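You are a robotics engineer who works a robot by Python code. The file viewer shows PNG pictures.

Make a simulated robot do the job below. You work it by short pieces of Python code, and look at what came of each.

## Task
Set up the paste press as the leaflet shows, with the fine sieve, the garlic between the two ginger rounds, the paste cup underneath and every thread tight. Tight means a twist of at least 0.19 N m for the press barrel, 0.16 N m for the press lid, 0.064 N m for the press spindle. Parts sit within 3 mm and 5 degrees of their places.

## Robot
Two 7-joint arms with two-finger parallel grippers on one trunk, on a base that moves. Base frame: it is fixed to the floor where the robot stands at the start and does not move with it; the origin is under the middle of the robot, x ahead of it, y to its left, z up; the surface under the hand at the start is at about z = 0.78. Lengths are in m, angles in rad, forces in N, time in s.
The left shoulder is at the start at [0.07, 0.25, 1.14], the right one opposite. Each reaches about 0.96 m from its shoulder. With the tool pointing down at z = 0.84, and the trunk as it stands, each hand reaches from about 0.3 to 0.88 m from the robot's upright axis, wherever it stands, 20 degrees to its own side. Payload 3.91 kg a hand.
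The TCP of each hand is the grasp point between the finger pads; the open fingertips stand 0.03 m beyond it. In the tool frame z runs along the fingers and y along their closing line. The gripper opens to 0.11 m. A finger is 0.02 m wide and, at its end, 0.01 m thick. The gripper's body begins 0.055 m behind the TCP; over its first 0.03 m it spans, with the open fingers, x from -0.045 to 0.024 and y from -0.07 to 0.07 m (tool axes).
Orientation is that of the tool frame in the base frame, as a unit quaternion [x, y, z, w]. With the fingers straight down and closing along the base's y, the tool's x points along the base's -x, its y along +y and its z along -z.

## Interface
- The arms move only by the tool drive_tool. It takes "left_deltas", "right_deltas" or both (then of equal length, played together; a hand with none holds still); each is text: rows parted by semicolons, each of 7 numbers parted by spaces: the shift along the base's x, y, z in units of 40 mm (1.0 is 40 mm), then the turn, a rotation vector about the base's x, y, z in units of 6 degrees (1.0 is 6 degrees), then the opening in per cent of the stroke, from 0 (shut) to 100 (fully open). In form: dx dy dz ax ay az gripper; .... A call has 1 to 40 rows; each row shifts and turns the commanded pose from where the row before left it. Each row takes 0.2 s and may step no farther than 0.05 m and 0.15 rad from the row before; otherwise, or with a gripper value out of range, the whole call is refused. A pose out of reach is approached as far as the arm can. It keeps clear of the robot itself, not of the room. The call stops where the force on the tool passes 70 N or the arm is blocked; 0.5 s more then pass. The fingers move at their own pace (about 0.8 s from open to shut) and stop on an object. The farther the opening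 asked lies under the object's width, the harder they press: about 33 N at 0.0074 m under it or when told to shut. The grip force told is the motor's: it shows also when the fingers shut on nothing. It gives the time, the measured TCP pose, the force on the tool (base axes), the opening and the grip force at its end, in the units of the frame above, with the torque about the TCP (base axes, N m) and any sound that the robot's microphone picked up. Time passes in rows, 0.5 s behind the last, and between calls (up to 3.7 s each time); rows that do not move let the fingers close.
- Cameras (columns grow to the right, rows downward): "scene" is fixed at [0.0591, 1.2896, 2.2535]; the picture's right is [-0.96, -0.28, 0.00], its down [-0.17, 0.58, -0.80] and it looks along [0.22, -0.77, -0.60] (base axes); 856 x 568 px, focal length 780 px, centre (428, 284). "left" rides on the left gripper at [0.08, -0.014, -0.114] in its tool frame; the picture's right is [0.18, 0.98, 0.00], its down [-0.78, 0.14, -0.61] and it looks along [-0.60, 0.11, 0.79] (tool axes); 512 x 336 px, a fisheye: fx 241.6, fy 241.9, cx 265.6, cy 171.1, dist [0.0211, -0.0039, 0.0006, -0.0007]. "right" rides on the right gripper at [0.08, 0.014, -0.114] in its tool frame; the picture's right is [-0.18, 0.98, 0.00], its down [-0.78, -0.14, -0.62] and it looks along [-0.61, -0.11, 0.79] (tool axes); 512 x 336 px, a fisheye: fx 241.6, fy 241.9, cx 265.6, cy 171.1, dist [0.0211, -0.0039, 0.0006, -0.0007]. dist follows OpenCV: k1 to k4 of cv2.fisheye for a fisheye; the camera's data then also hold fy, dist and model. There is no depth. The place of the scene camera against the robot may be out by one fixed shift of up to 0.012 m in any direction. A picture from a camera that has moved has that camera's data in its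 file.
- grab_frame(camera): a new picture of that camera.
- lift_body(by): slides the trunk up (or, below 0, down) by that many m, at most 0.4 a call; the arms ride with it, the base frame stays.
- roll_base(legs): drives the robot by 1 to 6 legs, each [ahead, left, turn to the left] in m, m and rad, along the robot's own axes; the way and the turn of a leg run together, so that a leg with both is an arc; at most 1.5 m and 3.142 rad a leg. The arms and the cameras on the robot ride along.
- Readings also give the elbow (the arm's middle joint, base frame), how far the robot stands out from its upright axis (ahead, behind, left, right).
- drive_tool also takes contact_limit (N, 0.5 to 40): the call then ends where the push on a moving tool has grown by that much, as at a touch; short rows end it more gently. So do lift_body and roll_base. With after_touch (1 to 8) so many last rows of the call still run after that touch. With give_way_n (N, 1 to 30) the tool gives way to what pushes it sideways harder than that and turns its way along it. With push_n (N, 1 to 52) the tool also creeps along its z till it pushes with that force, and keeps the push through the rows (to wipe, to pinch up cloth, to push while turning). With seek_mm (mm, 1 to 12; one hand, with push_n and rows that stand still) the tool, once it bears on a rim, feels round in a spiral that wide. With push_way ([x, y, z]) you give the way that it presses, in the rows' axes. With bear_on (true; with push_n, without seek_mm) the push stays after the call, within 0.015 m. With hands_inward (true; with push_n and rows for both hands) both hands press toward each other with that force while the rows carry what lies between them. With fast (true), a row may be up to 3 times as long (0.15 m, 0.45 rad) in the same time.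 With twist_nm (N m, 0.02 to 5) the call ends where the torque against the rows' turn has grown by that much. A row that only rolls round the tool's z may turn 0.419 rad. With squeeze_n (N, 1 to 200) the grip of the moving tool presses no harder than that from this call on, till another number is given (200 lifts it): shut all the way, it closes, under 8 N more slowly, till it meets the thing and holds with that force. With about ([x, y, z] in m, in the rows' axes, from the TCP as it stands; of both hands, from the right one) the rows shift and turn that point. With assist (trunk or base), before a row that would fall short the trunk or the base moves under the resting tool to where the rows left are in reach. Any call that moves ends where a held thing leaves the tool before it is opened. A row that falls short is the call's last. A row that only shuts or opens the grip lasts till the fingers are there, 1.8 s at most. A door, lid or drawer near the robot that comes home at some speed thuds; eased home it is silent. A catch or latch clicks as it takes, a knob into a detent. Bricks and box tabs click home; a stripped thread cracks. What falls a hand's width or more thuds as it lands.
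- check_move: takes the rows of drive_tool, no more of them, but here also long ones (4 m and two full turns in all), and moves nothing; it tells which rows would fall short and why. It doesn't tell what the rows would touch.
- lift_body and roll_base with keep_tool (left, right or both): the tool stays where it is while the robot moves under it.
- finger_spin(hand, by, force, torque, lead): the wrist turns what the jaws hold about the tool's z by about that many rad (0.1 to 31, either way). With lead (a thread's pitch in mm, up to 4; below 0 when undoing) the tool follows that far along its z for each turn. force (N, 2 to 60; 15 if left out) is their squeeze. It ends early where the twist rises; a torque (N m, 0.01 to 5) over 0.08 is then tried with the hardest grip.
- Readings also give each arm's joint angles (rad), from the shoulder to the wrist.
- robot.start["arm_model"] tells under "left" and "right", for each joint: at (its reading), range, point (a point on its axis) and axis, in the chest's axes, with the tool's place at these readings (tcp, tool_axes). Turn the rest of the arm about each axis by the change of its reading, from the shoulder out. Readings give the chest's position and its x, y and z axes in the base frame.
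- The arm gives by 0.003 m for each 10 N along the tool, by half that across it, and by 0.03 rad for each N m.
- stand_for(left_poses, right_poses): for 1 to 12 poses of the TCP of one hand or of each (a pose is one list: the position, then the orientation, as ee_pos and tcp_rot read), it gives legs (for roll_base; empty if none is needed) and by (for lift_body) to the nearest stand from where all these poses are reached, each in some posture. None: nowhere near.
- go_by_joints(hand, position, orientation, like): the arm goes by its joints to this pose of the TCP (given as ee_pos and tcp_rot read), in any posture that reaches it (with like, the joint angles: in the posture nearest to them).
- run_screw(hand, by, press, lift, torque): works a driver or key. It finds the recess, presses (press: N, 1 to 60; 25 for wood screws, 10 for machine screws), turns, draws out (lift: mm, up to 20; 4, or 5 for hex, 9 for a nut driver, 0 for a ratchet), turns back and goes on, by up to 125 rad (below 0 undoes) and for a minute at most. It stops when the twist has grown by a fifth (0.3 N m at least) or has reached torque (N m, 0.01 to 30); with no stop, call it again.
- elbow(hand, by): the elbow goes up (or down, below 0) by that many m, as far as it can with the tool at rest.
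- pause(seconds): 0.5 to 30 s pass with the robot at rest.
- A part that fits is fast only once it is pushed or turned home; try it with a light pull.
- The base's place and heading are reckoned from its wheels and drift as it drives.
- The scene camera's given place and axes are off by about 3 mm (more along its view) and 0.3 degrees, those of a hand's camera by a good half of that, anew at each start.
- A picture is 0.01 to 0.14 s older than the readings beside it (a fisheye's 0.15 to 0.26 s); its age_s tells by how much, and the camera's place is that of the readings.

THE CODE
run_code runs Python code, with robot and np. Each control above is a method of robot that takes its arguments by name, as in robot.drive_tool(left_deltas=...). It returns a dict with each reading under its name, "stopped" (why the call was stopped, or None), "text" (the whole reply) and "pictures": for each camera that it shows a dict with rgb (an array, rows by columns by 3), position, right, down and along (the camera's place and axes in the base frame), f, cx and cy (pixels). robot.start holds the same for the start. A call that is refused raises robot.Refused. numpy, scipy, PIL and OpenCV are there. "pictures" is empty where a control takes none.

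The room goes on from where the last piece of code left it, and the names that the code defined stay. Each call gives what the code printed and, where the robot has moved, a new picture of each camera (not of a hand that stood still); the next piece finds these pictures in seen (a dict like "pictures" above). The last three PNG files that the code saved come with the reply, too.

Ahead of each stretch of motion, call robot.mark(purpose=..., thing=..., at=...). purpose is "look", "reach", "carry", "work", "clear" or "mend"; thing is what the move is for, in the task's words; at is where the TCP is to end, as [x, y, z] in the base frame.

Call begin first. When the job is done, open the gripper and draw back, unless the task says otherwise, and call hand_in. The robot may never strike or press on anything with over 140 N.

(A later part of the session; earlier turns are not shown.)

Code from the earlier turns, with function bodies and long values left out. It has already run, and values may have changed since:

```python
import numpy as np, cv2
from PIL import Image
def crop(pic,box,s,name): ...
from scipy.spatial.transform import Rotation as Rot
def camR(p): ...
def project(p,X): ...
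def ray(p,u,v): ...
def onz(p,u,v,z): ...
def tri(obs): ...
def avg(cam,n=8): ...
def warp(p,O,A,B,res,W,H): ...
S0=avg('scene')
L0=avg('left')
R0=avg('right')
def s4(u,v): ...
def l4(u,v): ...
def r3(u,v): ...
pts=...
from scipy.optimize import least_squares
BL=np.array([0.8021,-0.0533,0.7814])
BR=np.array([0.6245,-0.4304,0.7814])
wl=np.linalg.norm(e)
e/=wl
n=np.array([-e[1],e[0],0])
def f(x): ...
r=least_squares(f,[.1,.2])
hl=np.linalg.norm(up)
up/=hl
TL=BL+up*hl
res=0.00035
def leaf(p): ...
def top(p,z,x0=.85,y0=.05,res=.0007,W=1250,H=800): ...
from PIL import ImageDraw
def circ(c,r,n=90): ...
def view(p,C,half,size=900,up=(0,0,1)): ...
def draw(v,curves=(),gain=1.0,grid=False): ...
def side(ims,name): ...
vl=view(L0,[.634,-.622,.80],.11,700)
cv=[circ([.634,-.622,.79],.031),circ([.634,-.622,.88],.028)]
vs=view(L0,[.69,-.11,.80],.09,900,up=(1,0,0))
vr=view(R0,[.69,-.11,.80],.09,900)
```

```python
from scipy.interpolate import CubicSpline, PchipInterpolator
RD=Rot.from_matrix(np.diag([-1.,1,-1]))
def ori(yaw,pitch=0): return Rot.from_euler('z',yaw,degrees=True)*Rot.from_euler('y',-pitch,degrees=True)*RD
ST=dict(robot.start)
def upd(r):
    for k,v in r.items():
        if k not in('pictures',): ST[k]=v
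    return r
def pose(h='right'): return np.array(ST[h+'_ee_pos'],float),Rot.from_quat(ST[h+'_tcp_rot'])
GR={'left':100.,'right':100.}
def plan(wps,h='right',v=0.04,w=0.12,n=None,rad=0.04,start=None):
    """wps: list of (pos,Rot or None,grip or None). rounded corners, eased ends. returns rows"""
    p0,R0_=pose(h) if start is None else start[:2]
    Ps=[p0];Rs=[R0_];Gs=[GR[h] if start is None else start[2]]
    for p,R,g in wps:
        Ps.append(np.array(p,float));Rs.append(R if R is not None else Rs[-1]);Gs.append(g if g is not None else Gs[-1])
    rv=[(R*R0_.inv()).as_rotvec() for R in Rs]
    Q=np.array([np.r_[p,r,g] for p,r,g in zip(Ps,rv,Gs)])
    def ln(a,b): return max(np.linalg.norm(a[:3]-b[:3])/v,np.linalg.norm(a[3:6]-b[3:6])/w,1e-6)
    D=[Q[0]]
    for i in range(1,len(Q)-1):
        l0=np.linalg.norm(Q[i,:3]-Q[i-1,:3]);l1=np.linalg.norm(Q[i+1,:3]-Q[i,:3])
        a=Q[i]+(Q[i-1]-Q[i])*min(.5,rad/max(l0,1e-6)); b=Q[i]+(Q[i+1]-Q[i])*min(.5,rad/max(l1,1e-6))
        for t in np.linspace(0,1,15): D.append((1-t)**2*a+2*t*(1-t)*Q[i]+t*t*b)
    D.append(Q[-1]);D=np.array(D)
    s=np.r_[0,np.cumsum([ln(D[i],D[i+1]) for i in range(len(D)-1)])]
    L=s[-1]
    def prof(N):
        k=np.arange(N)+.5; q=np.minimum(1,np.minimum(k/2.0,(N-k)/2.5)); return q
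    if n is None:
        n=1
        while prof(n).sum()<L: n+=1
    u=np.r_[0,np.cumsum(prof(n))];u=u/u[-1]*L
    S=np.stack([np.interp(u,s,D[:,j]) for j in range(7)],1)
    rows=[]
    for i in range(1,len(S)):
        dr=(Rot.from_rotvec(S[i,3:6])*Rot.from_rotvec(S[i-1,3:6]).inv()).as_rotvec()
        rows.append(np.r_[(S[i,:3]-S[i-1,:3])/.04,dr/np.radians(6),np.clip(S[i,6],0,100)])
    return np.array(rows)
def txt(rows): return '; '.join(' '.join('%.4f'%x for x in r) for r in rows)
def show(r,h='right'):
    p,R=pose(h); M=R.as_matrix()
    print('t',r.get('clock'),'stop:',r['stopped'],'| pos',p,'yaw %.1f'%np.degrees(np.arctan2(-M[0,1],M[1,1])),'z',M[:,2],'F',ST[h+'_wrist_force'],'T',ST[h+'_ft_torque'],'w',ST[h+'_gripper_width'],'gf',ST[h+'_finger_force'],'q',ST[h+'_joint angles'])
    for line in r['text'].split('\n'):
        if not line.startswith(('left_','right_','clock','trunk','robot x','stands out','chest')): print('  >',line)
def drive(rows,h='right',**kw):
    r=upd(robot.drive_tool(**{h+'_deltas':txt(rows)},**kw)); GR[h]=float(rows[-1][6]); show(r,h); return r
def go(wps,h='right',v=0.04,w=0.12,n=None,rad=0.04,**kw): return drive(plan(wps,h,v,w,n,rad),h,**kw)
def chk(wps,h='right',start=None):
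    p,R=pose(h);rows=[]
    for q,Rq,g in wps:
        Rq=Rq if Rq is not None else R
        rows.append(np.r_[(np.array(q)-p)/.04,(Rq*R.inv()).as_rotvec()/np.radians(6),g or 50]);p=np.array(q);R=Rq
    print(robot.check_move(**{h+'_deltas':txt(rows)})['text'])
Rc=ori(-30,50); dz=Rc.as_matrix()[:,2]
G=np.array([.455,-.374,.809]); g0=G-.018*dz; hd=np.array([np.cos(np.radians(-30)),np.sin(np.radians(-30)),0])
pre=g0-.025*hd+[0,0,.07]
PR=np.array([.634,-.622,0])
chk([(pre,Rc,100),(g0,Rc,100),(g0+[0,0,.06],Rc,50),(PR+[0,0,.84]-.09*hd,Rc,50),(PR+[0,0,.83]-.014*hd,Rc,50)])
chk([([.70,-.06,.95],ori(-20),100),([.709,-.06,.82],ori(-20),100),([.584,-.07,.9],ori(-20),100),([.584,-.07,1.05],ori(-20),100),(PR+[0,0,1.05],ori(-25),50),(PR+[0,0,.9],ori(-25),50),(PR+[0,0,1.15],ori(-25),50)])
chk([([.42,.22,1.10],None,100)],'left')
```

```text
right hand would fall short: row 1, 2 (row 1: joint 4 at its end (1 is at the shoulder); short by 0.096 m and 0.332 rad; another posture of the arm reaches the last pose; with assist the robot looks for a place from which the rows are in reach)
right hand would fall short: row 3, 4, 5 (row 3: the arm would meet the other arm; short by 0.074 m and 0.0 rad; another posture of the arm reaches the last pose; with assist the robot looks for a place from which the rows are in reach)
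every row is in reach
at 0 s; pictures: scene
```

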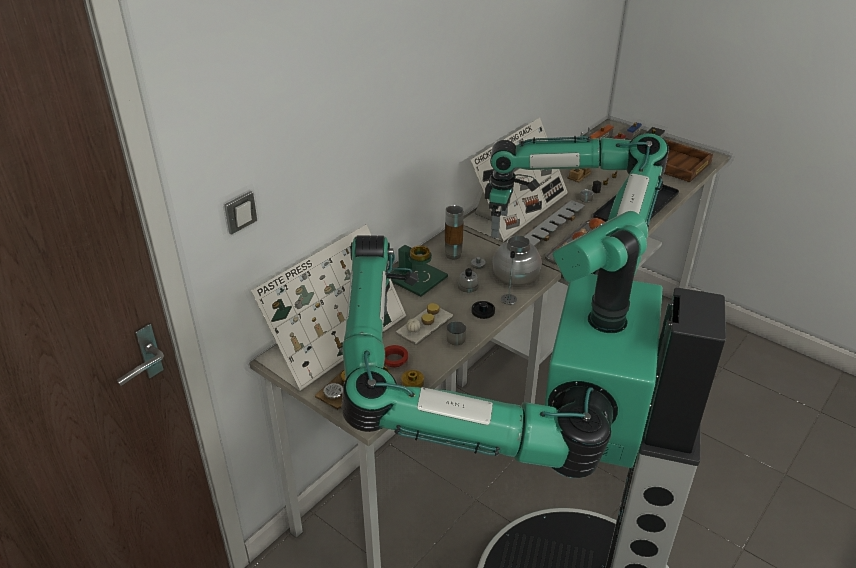

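```python
AM=robot.start['arm_model']
def fk(q,h='right',dzt=0):
    m=AM[h];R=np.eye(3);t=np.zeros(3);pts=[]
    for i in range(7):
        a=np.array(m['axis'][i]);a/=np.linalg.norm(a);p=np.array(m['point'][i])
        pts.append(R@p+t)
        Ri=Rot.from_rotvec(a*(q[i]-m['at'][i])).as_matrix()
        t=R@(p-Ri@p)+t;R=R@Ri
    C=np.array(ST['chest axes']).T;c=np.array(ST['chest position'])+[0,0,dzt]
    return C@(R@np.array(m['tcp'])+t)+c, Rot.from_matrix(C@R@np.array(m['tool_axes']).T),[C@p+c for p in pts]
def ik(p,R,q0,h='right',dzt=0):
    rg=np.array(AM[h]['range']);q0=np.clip(q0,rg[:,0]+.02,rg[:,1]-.02)
    def f(q):
        a,b,_=fk(q,h,dzt);return np.r_[(a-p)*10,(b*R.inv()).as_rotvec()*2,(q-q0)*.01]
    r=least_squares(f,q0,bounds=(rg[:,0]+.01,rg[:,1]-.01));return r.x,np.linalg.norm(r.fun[:3])/10,np.linalg.norm(r.fun[3:6])/2
q0=np.array(ST['right_joint angles'])
print(fk(q0)[0],ST['right_ee_pos'])
for q4 in (0.035,.3,.6,1,2,2.5):
    q=q0.copy();q[3]=q4;P_=fk(q)[2];print(q4,np.linalg.norm(P_[5]-P_[1]))
for yaw in (-30,-10,10,-50):
  for pit in (50,):
    for dzt in (0,.05,.1,.15):
        Rc=ori(yaw,pit); dz=Rc.as_matrix()[:,2];g0=G-.018*dz
        o=[ik(g0+[0,0,k],Rc,q0,dzt=dzt) for k in (0,.06)]
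        print(yaw,pit,dzt,[(np.round(a,2),round(b,3),round(c,2)) for a,b,c in o])
```

```text
[ 0.3864 -0.5702  1.0913] [0.3898, -0.5739, 1.089]
0.035 0.7706519099077606
0.3 0.7674159738032856
0.6 0.7475548788878443
1 0.6951353262325514
2 0.4504541205111076
2.5 0.2822380577736786
-30 50 0 [(array([ 0.06,  1.07, -0.61,  2.4 , -0.02, -1.55,  1.5 ]), np.float64(0.0), np.float64(0.0)), (array([ 0.18,  1.13, -0.58,  2.49,  0.14, -1.66,  1.47]), np.float64(0.0), np.float64(0.0))]
-30 50 0.05 [(array([-0.01,  1.02, -0.64,  2.3 , -0.13, -1.46,  1.52]), np.float64(0.0), np.float64(0.0)), (array([ 0.08,  1.08, -0.61,  2.41,  0.01, -1.57,  1.49]), np.float64(0.0), np.float64(0.0))]
-30 50 0.1 [(array([-0.05,  0.96, -0.67,  2.19, -0.22, -1.37,  1.55]), np.float64(0.0), np.float64(0.0)), (array([ 0.01,  1.03, -0.63,  2.32, -0.1 , -1.48,  1.51]), np.float64(0.0), np.float64(0.0))]
-30 50 0.15 [(array([-0.07,  0.9 , -0.7 ,  2.07, -0.3 , -1.28,  1.58]), np.float64(0.0), np.float64(0.0)), (array([-0.04,  0.97, -0.66,  2.21, -0.2 , -1.39,  1.54]), np.float64(0.0), np.float64(0.0))]
-10 50 0 [(array([-0.36,  0.98, -0.12,  2.4 ,  0.11, -1.14,  1.02]), np.float64(0.0), np.float64(0.0)), (array([-0.3 ,  1.08, -0.04,  2.5 ,  0.26, -1.25,  1.05]), np.float64(0.0), np.float64(0.0))]
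-10 50 0.05 [(array([-0.39,  0.86, -0.15,  2.31,  0.01, -1.04,  0.97]), np.float64(0.0), np.float64(0.0)), (array([-0.35,  1.  , -0.11,  2.42,  0.13, -1.16,  1.03]), np.float64(0.0), np.float64(0.0))]
-10 50 0.1 [(array([-0.42,  0.73, -0.14,  2.2 , -0.06, -0.93,  0.88]), np.float64(0.0), np.float64(0.0)), (array([-0.38,  0.89, -0.14,  2.33,  0.03, -1.06,  0.98]), np.float64(0.0), np.float64(0.0))]
-10 50 0.15 [(array([-0.43,  0.56, -0.1 ,  2.08, -0.09, -0.81,  0.74]), np.float64(0.0), np.float64(0.0)), (array([-0.41,  0.76, -0.14,  2.22, -0.04, -0.96,  0.9 ]), np.float64(0.0), np.float64(0.0))]
10 50 0 [(array([-0.02,  1.55, -0.68,  2.34,  0.  , -0.65,  1.44]), np.float64(0.0), np.float64(0.0)), (array([ 0.36,  1.67, -0.93,  2.43,  0.2 , -0.65,  1.37]), np.float64(0.0), np.float64(0.0))]
10 50 0.05 [(array([-0.5 ,  0.79,  0.1 ,  2.25,  0.49, -0.79,  0.32]), np.float64(0.0), np.float64(0.0)), (array([ 0.06,  1.58, -0.75,  2.36,  0.03, -0.65,  1.44]), np.float64(0.0), np.float64(0.0))]
10 50 0.1 [(array([-0.49,  0.72,  0.04,  2.14,  0.45, -0.7 ,  0.25]), np.float64(0.0), np.float64(0.0)), (array([-0.51,  0.8 ,  0.12,  2.27,  0.5 , -0.81,  0.33]), np.float64(0.0), np.float64(0.0))]
10 50 0.15 [(array([-0.47,  0.64,  0.  ,  2.03,  0.44, -0.61,  0.16]), np.float64(0.0), np.float64(0.0)), (array([-0.5 ,  0.73,  0.05,  2.17,  0.45, -0.71,  0.27]), np.float64(0.0), np.float64(0.0))]
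-50 50 0 [(array([ 0.3 ,  0.95, -0.8 ,  2.32, -0.01, -1.92,  1.7 ]), np.float64(0.0), np.float64(0.0)), (array([ 0.74,  1.09, -1.15,  2.41,  0.28, -2.  ,  1.9 ]), np.float64(0.0), np.float64(0.0))]
-50 50 0.05 [(array([ 0.23,  0.91, -0.83,  2.23, -0.1 , -1.83,  1.74]), np.float64(0.0), np.float64(0.0)), (array([ 0.32,  0.95, -0.8 ,  2.34,  0.01, -1.94,  1.7 ]), np.float64(0.0), np.float64(0.0))]
-50 50 0.1 [(array([ 0.17,  0.87, -0.85,  2.13, -0.17, -1.73,  1.78]), np.float64(0.0), np.float64(0.0)), (array([ 0.24,  0.92, -0.82,  2.25, -0.08, -1.84,  1.73]), np.float64(0.0), np.float64(0.0))]
-50 50 0.15 [(array([ 0.14,  0.83, -0.88,  2.01, -0.23, -1.64,  1.82]), np.float64(0.0), np.float64(0.0)), (array([ 0.18,  0.88, -0.85,  2.15, -0.16, -1.75,  1.77]), np.float64(0.0), np.float64(0.0))]
at 0 s; pictures: none, as the robot has not moved
```

```python
def chkrows(rows,h='right'): print(robot.check_move(**{h+'_deltas':txt(rows)})['text'])
Rc=ori(-25,50); dz=Rc.as_matrix()[:,2]; g0=G-.018*dz
hd=np.array([np.cos(np.radians(-25)),np.sin(np.radians(-25)),0])
pre=np.array([.437,-.375,.895])
r1=plan([(pre,ori(-25,38),100)])
r2=plan([(g0,Rc,100)],v=.02,w=.06,start=(pre,ori(-25,38),100))
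r3_=plan([(g0+[.02,-.03,.06],Rc,50),(PR+[0,0,.87]-.12*hd,Rc,50),(PR+[0,0,.83]-.014*hd,Rc,50)],start=(g0,Rc,50))
print(len(r1),len(r2),len(r3_))
chkrows(np.r_[r1,r2,r3_])
```

```text
10 6 12
every row is in reach
at 0 s; pictures: scene
```

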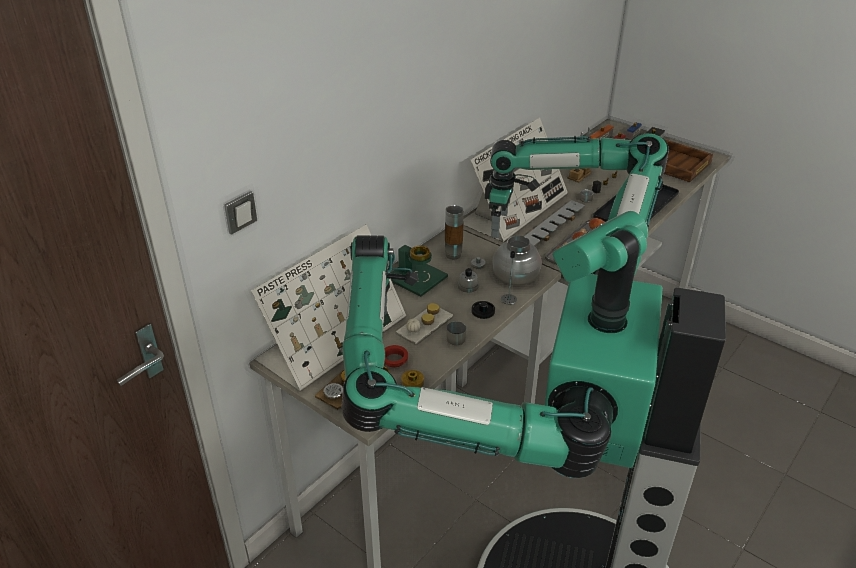

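```python
robot.mark(purpose='reach',thing='paste cup',at=[float(x) for x in g0])
rl=plan([([.42,.22,1.10],None,100)],'left',n=11); rr=plan([(pre,ori(-25,38),100)],n=11)
r=upd(robot.drive_tool(left_deltas=txt(rl),right_deltas=txt(rr)));show(r);show(r,'left')
def snap(n=4):
    return avg('right',n)
R1=snap();S1=avg('scene',4);L1=avg('left',4)
print(R1['position'])
crop(R1,(0,0,512,336),3,'a.png')
Image.fromarray(leaf(S1)).save('b.png')
```

```text
t 3.7 stop: None | pos [ 0.4349 -0.3736  0.8967] yaw -25.0 z [ 0.5593 -0.2617 -0.7866] F [0.7, 0.0, 0.5] T [-0.01, 0.03, 0.0] w 0.11 gf 0.0 q [0.138, 1.185, -0.354, 2.501, 0.518, -1.628, 1.342]
  > left joints allow a turn about the tool's z of: [1.222, -4.887]
  > right joints allow a turn about the tool's z of: [3.142, -4.538]
t 3.7 stop: None | pos [0.4177 0.2215 1.0994] yaw 0.1 z [-0.002  0.002 -1.   ] F [-0.1, 0.7, 0.0] T [0.02, 0.02, -0.01] w 0.11 gf 0.1 q [1.827, 0.955, -1.389, 2.224, -1.21, 1.785, -1.82]
  > left joints allow a turn about the tool's z of: [1.222, -4.887]
  > right joints allow a turn about the tool's z of: [3.142, -4.538]
[ 0.3204 -0.3041  0.9379]
at 4 s; pictures: scene, right, left, a.png, b.png
```

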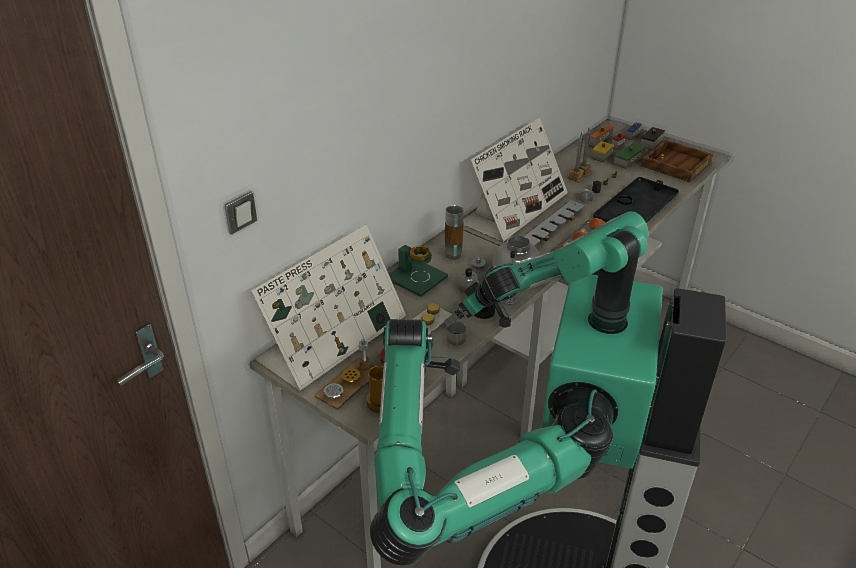

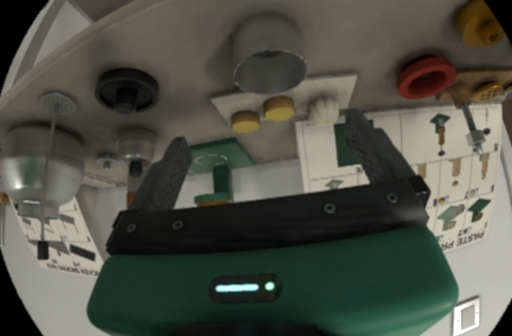

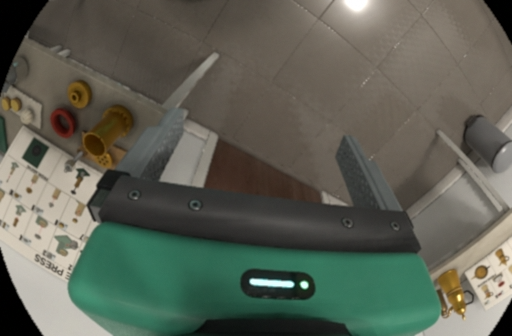

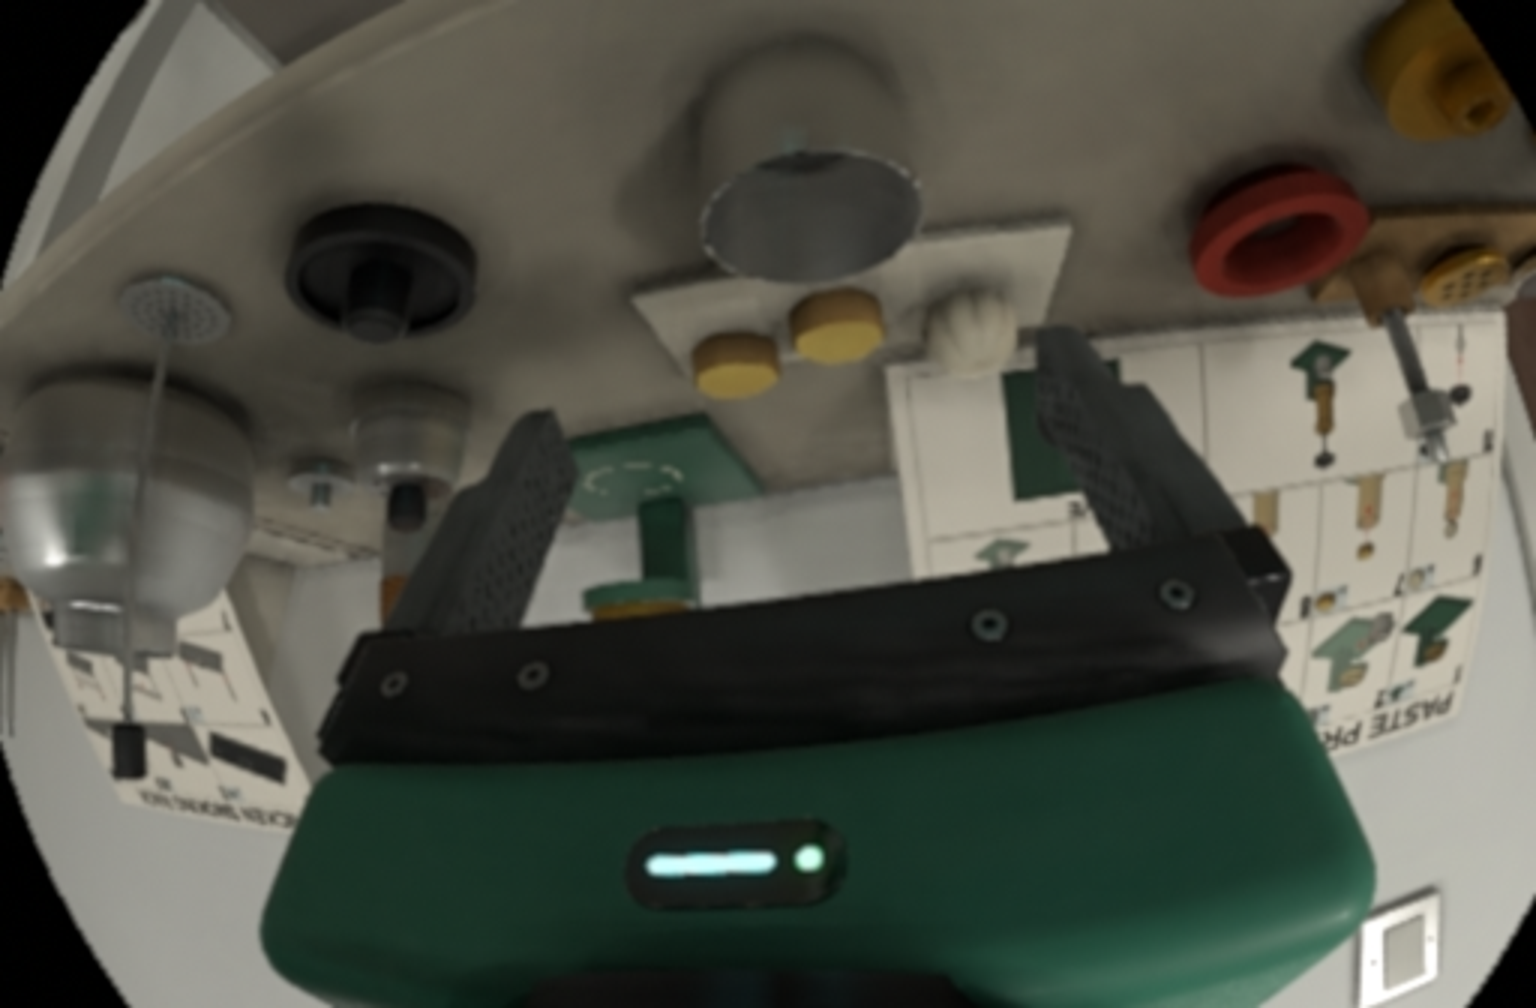

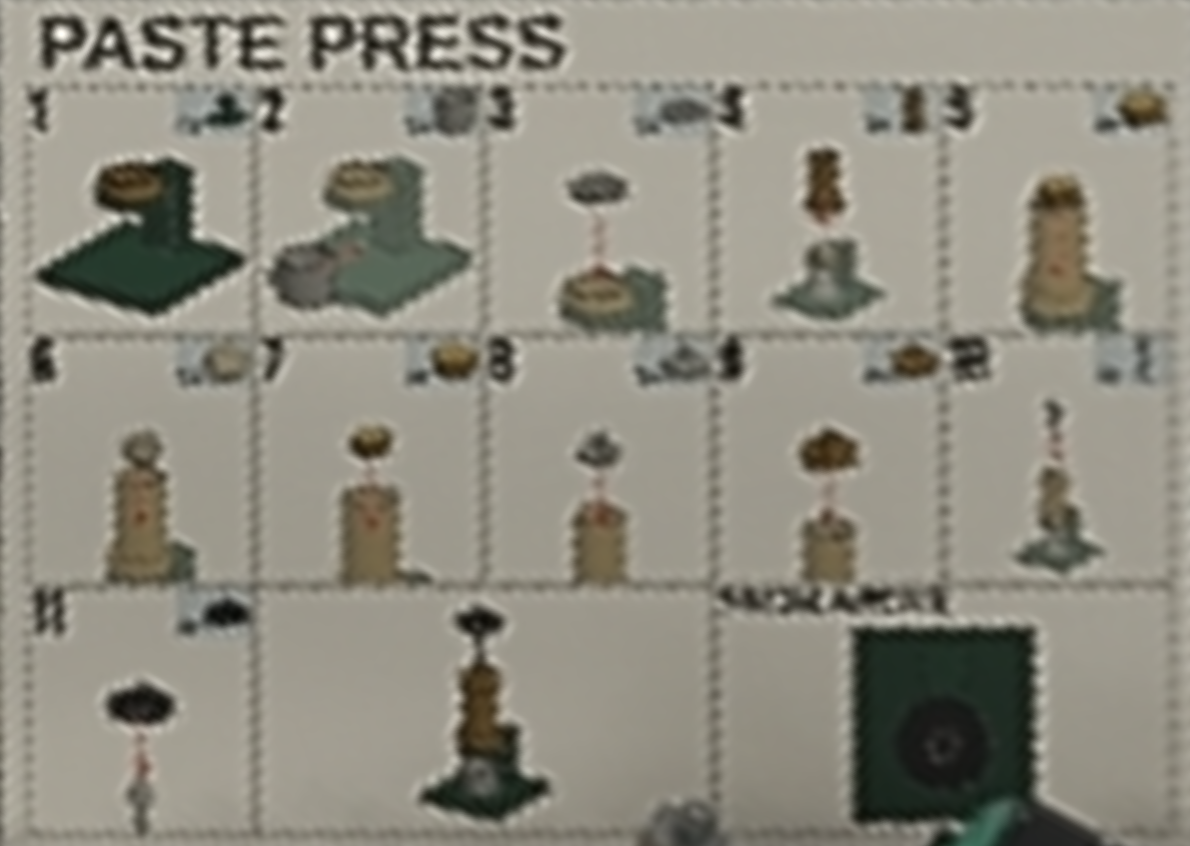

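```python
print(r['text'])
def tool_cam(p,pos,R):
    return R.inv().apply(p['position']-pos), R.as_matrix().T@camR(p)
print(tool_cam(R1,*pose()))
print(tool_cam(R0,np.array(robot.start['right_ee_pos']),Rot.from_quat(robot.start['right_tcp_rot'])))
C=[.455,-.374,.80]
v1=view(R1,C,.05,700);v0=view(R0,C,.05,700,up=(1,0,0))
cv=[circ([.456,-.373,.823],.028),circ([.456,-.373,.778],.028)]
side([draw(v1,cv,1.4),draw(v0,cv,1.4)],'a.png')
C=[.634,-.622,.83]
v1s=view(R1,C,.11,900);v2s=view(S1,C,.11,900)
cv=[circ([.634,-.622,.787],.031),circ([.634,-.622,.88],.031)]
side([draw(v1s,cv,1.4),draw(v2s,cv,1.4)],'b.png')
side([draw(view(R1,[.667,-.1845,.84],.07,900),[],1.3),draw(view(S1,[.667,-.13,.82],.11,900),[],1.3)],'c.png')
```

```text
clock: 3.7
left_ee_pos: [0.4177, 0.2215, 1.0994]
left_tcp_rot: [-0.001, 1.0, 0.001, -0.001]
left_wrist_force: [-0.1, 0.7, 0.0]
left_ft_torque: [0.02, 0.02, -0.01]
left_gripper_width: 0.11
left_finger_force: 0.1
left_joint angles: [1.827, 0.955, -1.389, 2.224, -1.21, 1.785, -1.82]
left_elbow: [0.3078, 0.5663, 1.206]
right_ee_pos: [0.4349, -0.3736, 0.8967]
right_tcp_rot: [0.205, 0.923, -0.071, 0.319]
right_wrist_force: [0.7, 0.0, 0.5]
right_ft_torque: [-0.01, 0.03, 0.0]
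right_gripper_width: 0.11
right_finger_force: 0.0
right_joint angles: [0.138, 1.185, -0.354, 2.501, 0.518, -1.628, 1.342]
right_elbow: [0.1096, -0.619, 0.9877]
left joints allow a turn about the tool's z of: [1.222, -4.887]
right joints allow a turn about the tool's z of: [3.142, -4.538]
trunk travel left (down, up): [-0.575, 0.365]
robot x, y, heading: [-0.0004, 0.0008, -0.002]
stands out: [0.486, 0.29, 0.638, 0.701]
chest position: [0.0018, -0.0, 1.1384]
chest axes: [[1.0, 0.0, -0.0025], [0.0, 1.0, 0.0003], [0.0025, -0.0003, 1.0]]
(array([ 0.0793,  0.0145, -0.1146]), array([[-0.1774, -0.7758, -0.6055],
       [ 0.9841, -0.139 , -0.1102],
       [ 0.0013, -0.6155,  0.7882]]))
(array([ 0.0805,  0.0156, -0.113 ]), array([[-0.1822, -0.7749, -0.6053],
       [ 0.9833, -0.1425, -0.1135],
       [ 0.0017, -0.6158,  0.7879]]))
at 4 s; pictures: a.png, b.png, c.png
```

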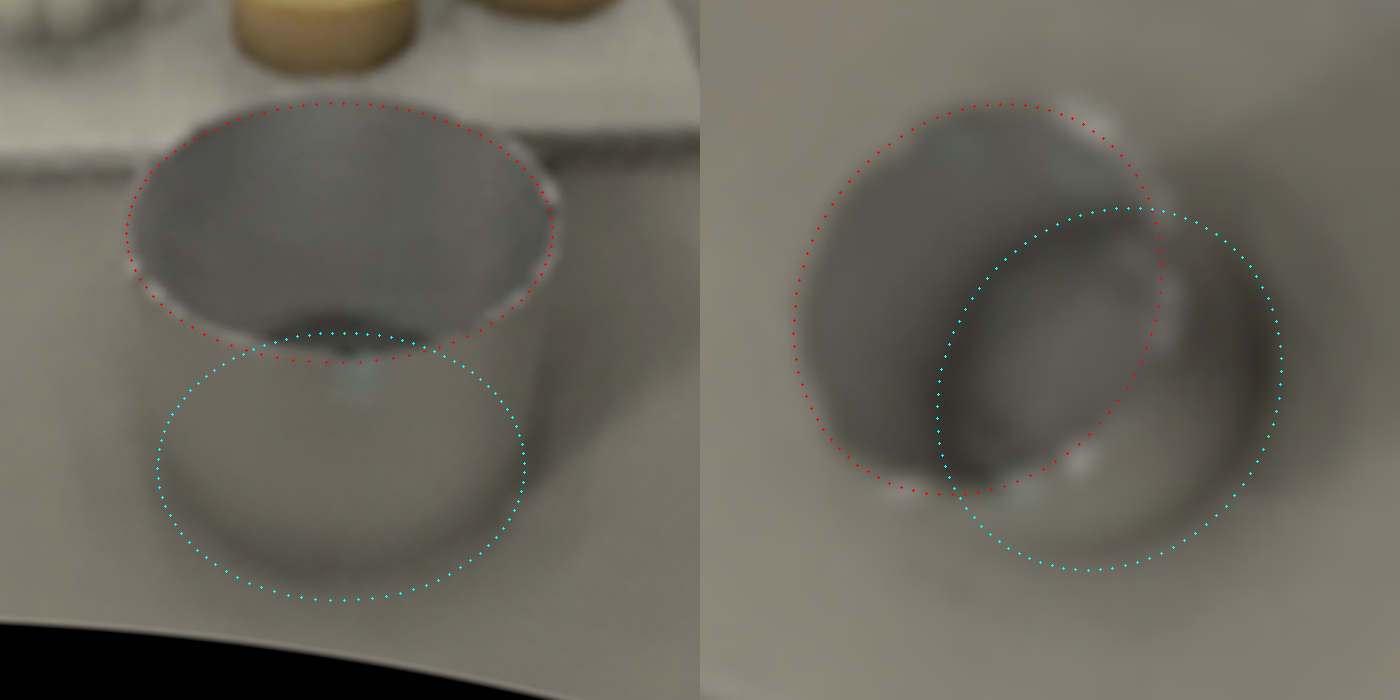

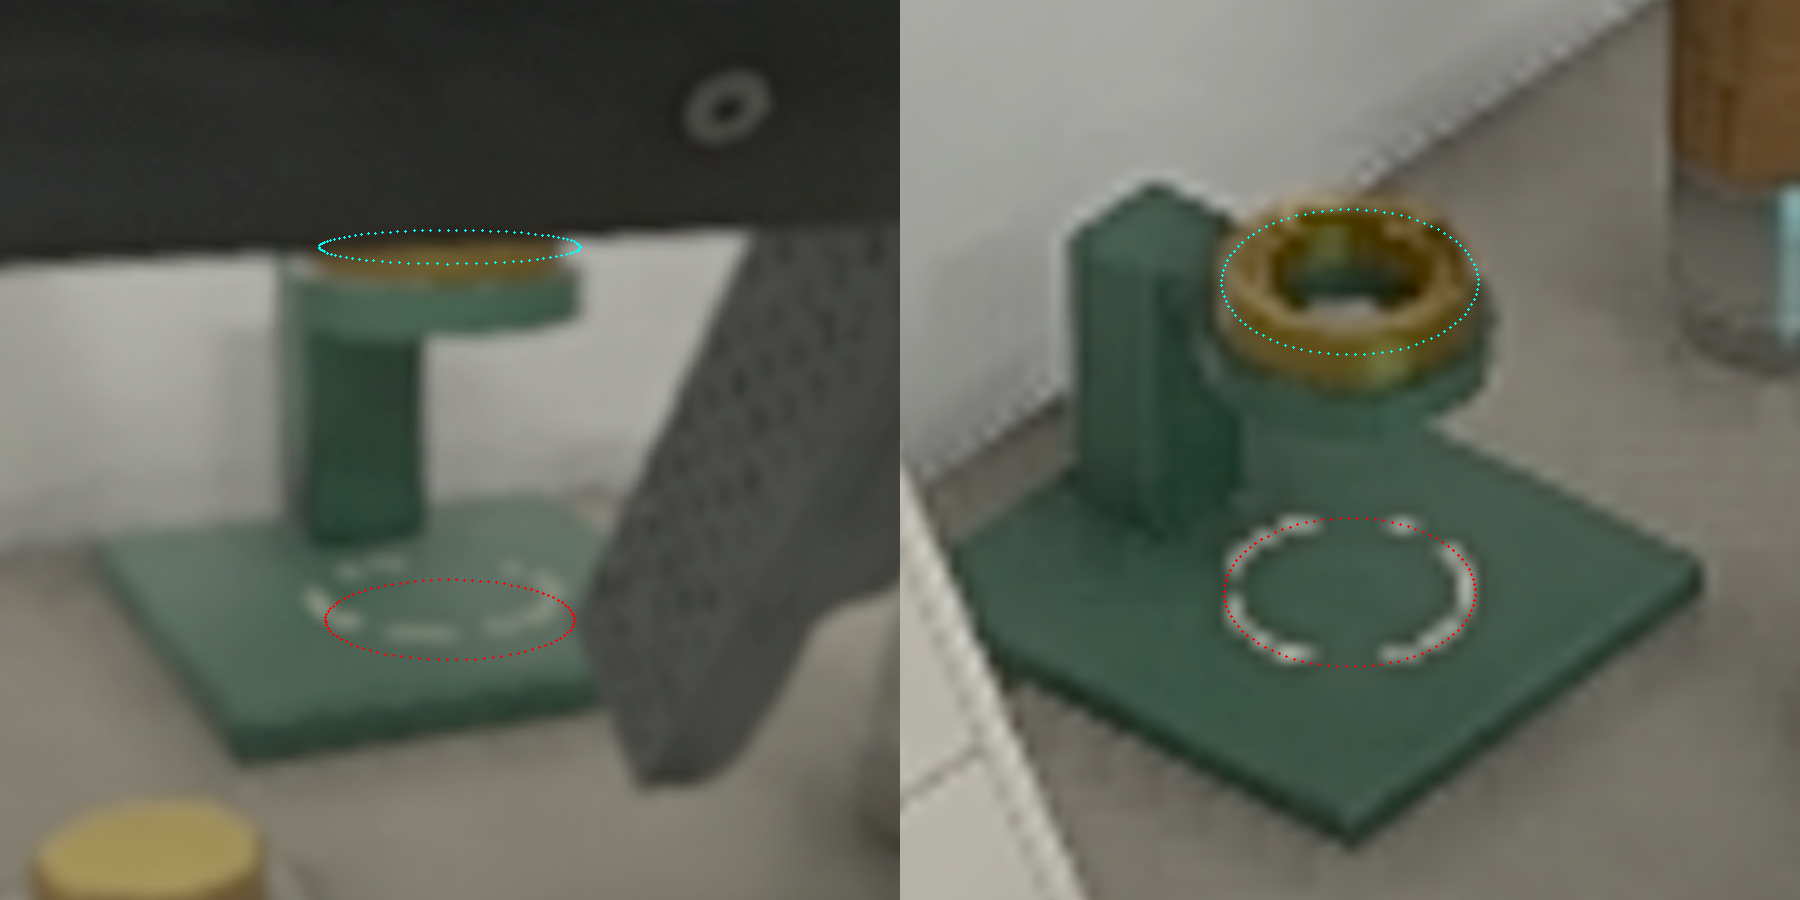

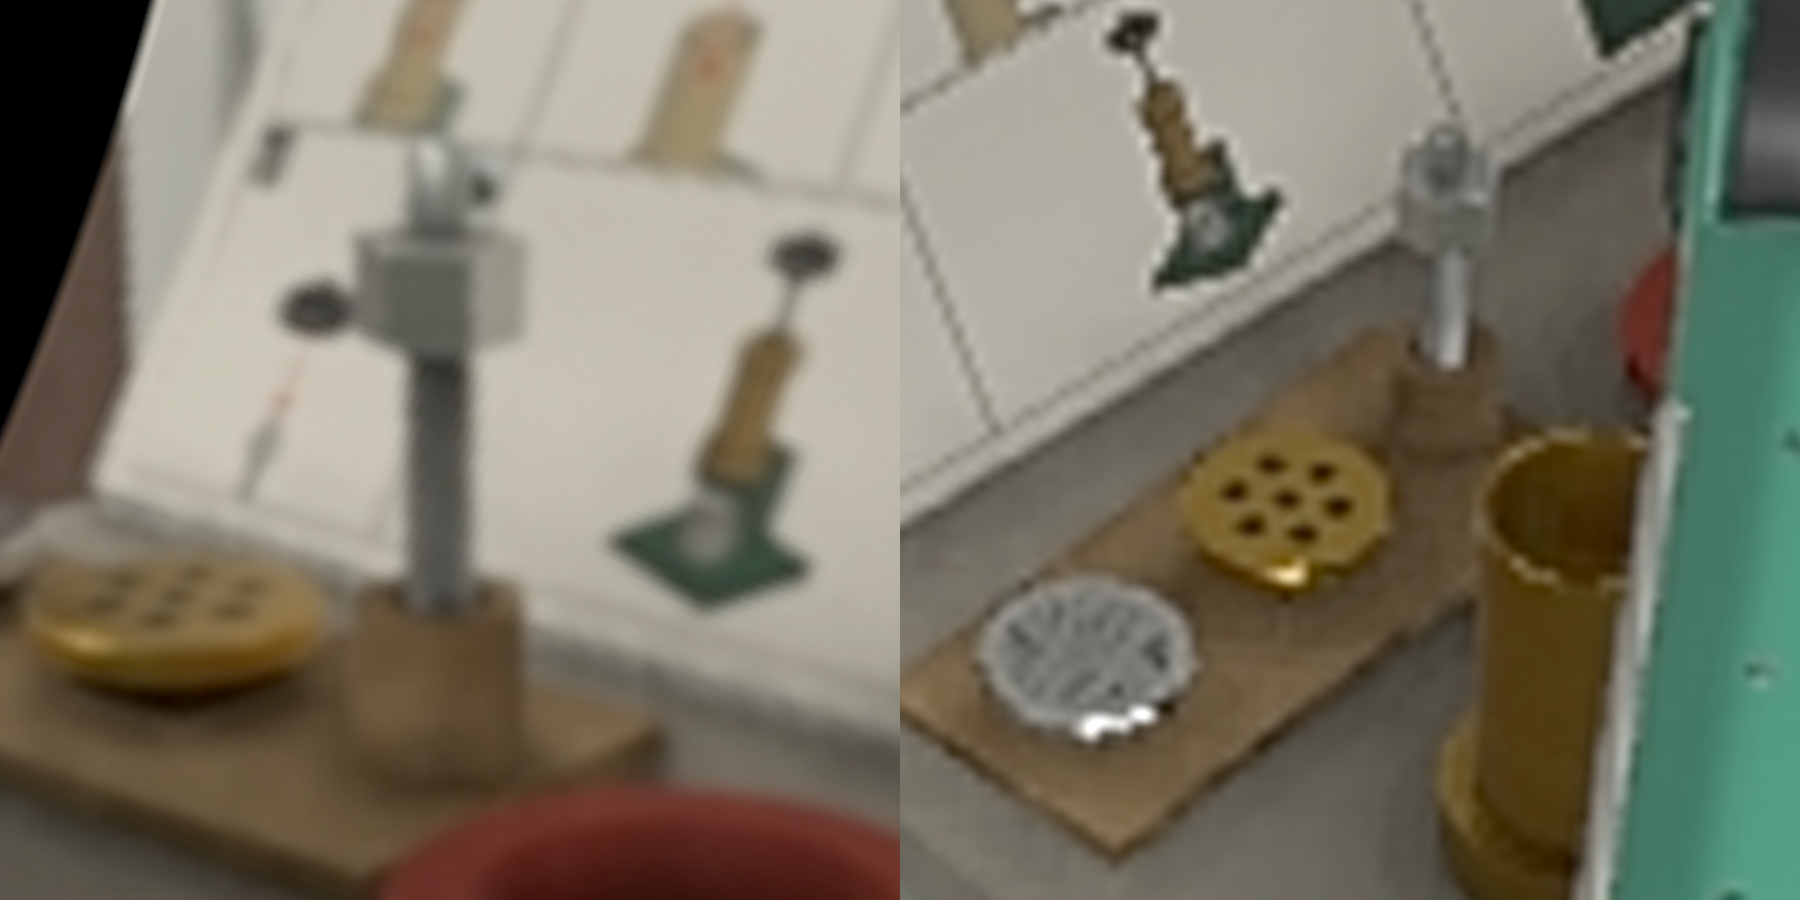

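```python
v0s=view(R0,[.634,-.622,.80],.11,700); vls=view(L0,[.634,-.622,.80],.11,700)
print('circle R0,R1',tri([(v0s,350,366),(v1s,433,598)]))
print('circle all',tri([(v0s,350,366),(v1s,433,598),(v2s,450,590),(vls,333,367)]))
print('corner',tri([(v0s,90,478),(v1s,240,733),(v2s,450,815)]))
X=tri([(v0s,350,366),(v1s,433,598)])[0]
cv=[circ(X,.0295),circ([X[0],X[1],.884],.031),circ([X[0],X[1],.870],.035),circ([X[0],X[1],.858],.035)]
side([draw(v1s,cv,1.4),draw(v2s,cv,1.4)],'b.png')
```

```text
circle R0,R1 (array([ 0.6372, -0.6215,  0.7904]), [array([-3.6, -4.5]), array([6.3, 3.8])])
circle all (array([ 0.6368, -0.6213,  0.7906]), [array([-3.7, -3.6]), array([7.2, 3.7]), array([-11.5, -10.4]), array([8. , 7.3])])
corner (array([ 0.6091, -0.5357,  0.7877]), [array([-2.7,  1.7]), array([4.8, 2.5]), array([-4.1, -3.7])])
at 4 s; pictures: b.png
```

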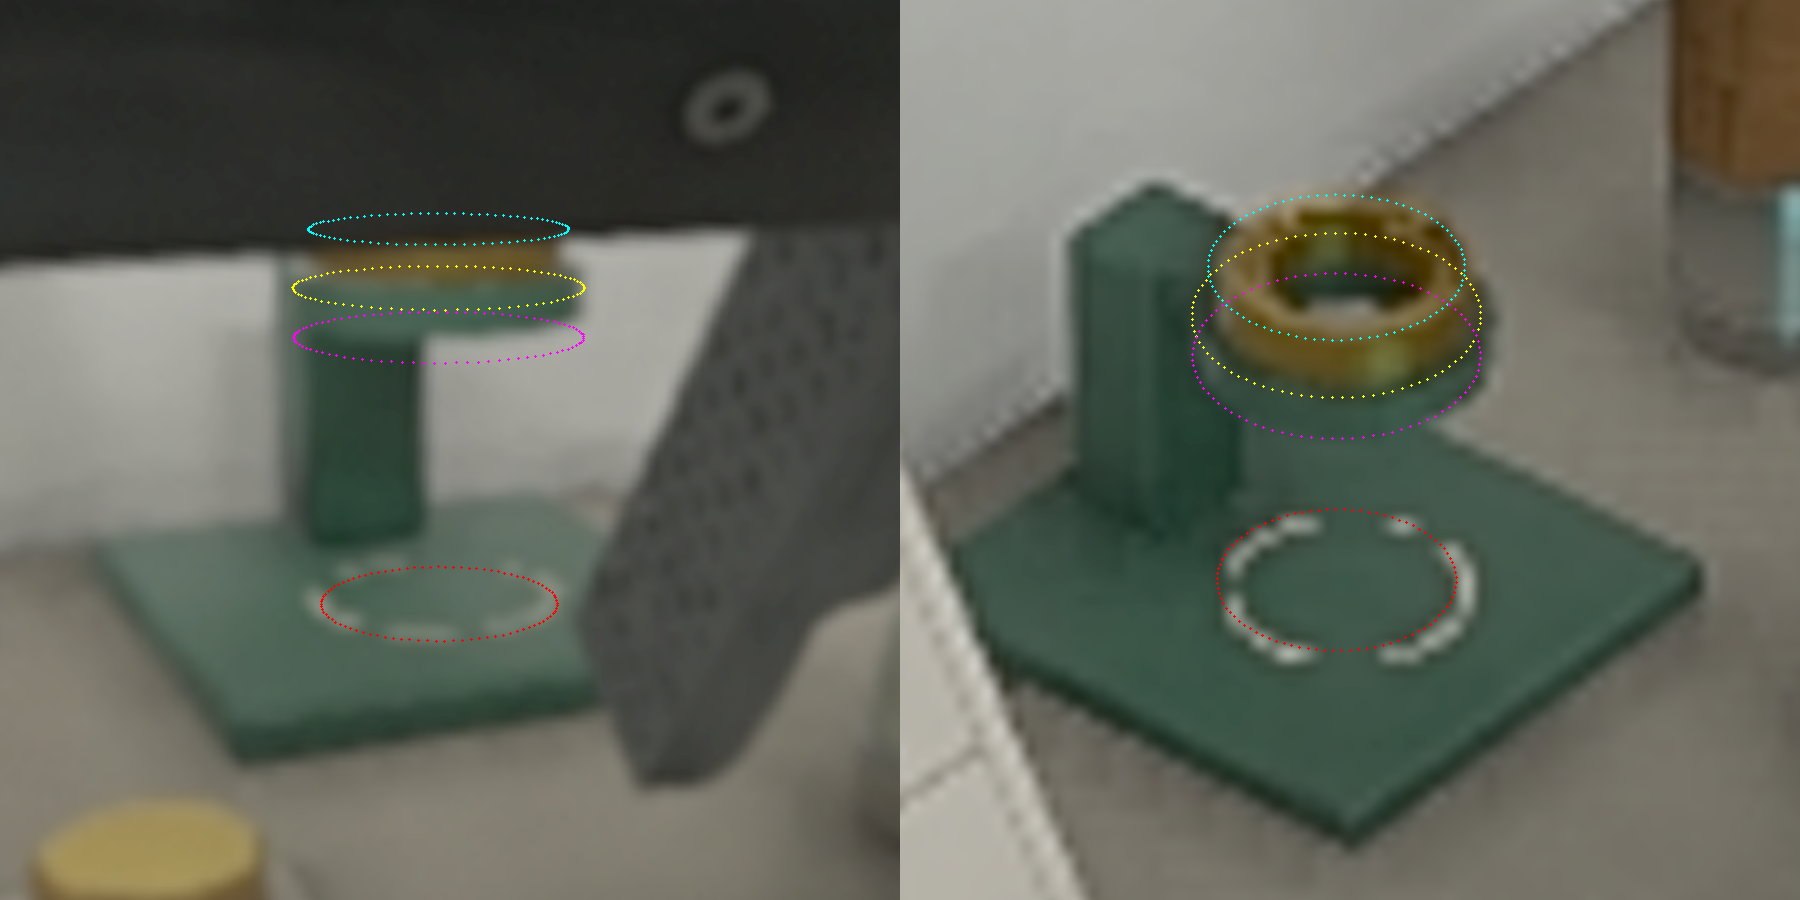

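```python
print('puttu knob',tri([(R1,135,175),(R0,*r3(428,368))]))
print('wheel hub',tri([(R1,125,109),(R0,*r3(597,197))]))
Rc=ori(-25,52); dz=Rc.as_matrix()[:,2]
G=np.array([.4557,-.3735,.810]); g0=G-.018*dz
rows=plan([(g0,Rc,72)],v=.02,w=.06)
chkrows(rows)
robot.mark(purpose='reach',thing='paste cup',at=[float(x) for x in g0])
r=drive(rows)
R2=snap()
print(g0,tool_cam(R2,*pose())[0])
v=view(R2,[.4557,-.3735,.80],.07,900)
draw(v,[circ([.4557,-.3735,.8235],.028),circ([.4557,-.3735,.78],.028)],1.4).save('a.png')
```

```text
puttu knob (array([ 0.4798, -0.6278,  0.843 ]), [array([-1.5, -0.7]), array([0.7, 1.3])])
wheel hub (array([ 0.4094, -0.5214,  0.8065]), [array([-1.6, -0.7]), array([0.4, 1.1])])
every row is in reach
t 5.6 stop: None | pos [ 0.4423 -0.3688  0.8199] yaw -25.2 z [ 0.7136 -0.3345 -0.6155] F [0.9, -0.2, 0.6] T [-0.02, 0.0, -0.01] w 0.0791 gf 0.1 q [-0.045, 1.077, -0.527, 2.409, -0.07, -1.447, 1.438]
  > right joints allow a turn about the tool's z of: [2.967, -4.887]
[ 0.4428 -0.3675  0.8211] [ 0.0805  0.0151 -0.1136]
at 6 s; pictures: scene, right, a.png
```

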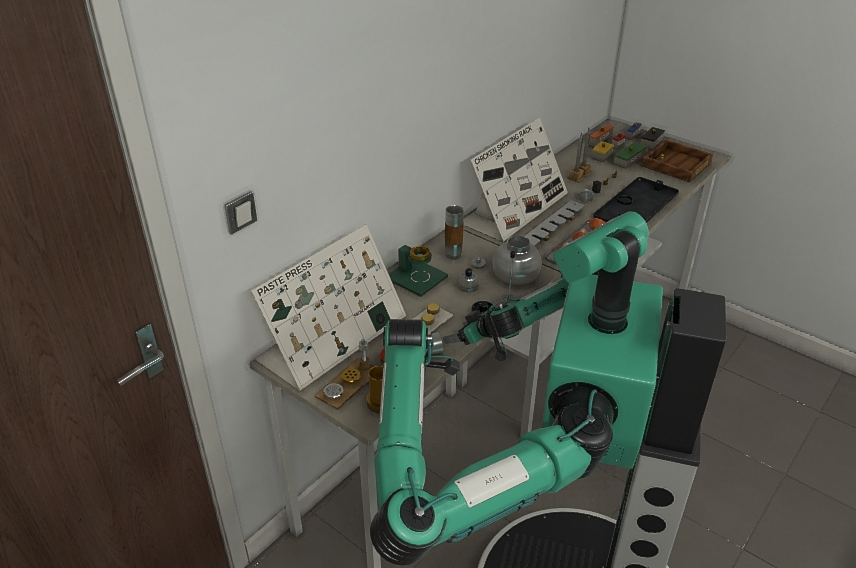

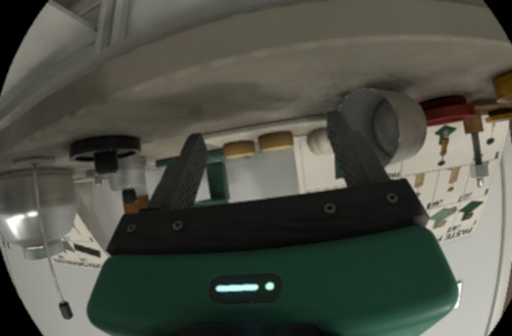

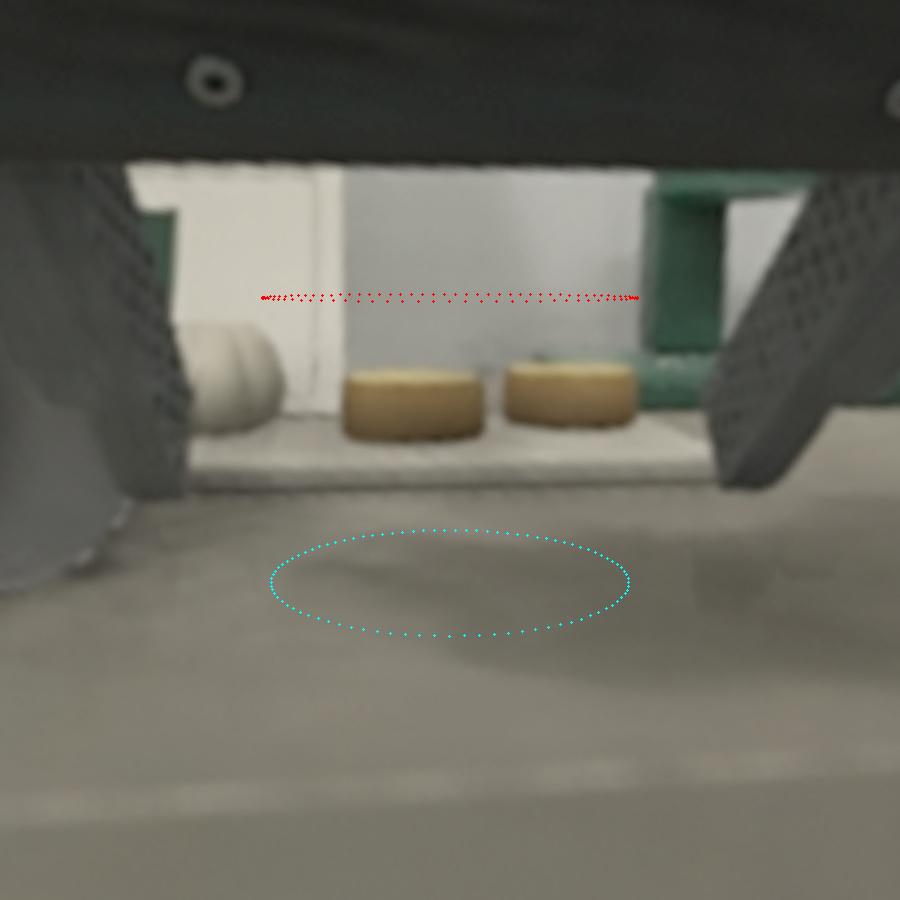

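```python
print(r['text'])
print(txt(rows))
R3=snap();S3=avg('scene',4);L3=avg('left',4)
crop(R3,(200,20,512,240),4,'a.png')
side([draw(view(S3,[.47,-.31,.80],.12,800),[],1.3),draw(view(L3,[.47,-.31,.80],.12,800),[],1.3)],'b.png')
print(np.abs(R3['rgb'].astype(int)-R2['rgb']).max())
```

```text
clock: 5.6
left_ee_pos: [0.4179, 0.2215, 1.0993]
left_tcp_rot: [-0.001, 1.0, 0.001, -0.001]
left_wrist_force: [-0.3, -0.1, 0.0]
left_ft_torque: [-0.04, 0.01, -0.03]
left_gripper_width: 0.11
left_finger_force: 0.1
left_joint angles: [1.827, 0.955, -1.389, 2.222, -1.21, 1.785, -1.822]
left_elbow: [0.3078, 0.5663, 1.206]
right_ee_pos: [0.4423, -0.3688, 0.8199]
right_tcp_rot: [0.196, 0.877, -0.095, 0.428]
right_wrist_force: [0.9, -0.2, 0.6]
right_ft_torque: [-0.02, 0.0, -0.01]
right_gripper_width: 0.0791
right_finger_force: 0.1
right_joint angles: [-0.045, 1.077, -0.527, 2.409, -0.07, -1.447, 1.438]
right_elbow: [0.0751, -0.5969, 0.9392]
right joints allow a turn about the tool's z of: [2.967, -4.887]
trunk travel left (down, up): [-0.575, 0.365]
robot x, y, heading: [-0.0004, 0.0008, -0.002]
stands out: [0.491, 0.29, 0.638, 0.681]
chest position: [0.0018, -0.0, 1.1384]
chest axes: [[1.0, 0.0, -0.0024], [0.0, 1.0, 0.0003], [0.0024, -0.0003, 1.0]]
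0.0103 0.0079 -0.0985 -0.0508 -0.1091 0.0004 98.5417; 0.0310 0.0238 -0.2954 -0.1524 -0.3273 0.0013 94.1667; 0.0414 0.0317 -0.3938 -0.2032 -0.4365 0.0018 88.3333; 0.0414 0.0317 -0.3938 -0.2032 -0.4365 0.0018 82.5000; 0.0414 0.0317 -0.3938 -0.2032 -0.4365 0.0018 76.6667; 0.0248 0.0190 -0.2363 -0.1219 -0.2619 0.0011 73.1667; 0.0083 0.0063 -0.0788 -0.0406 -0.0873 0.0004 72.0000
9
at 6 s; pictures: a.png, b.png
```

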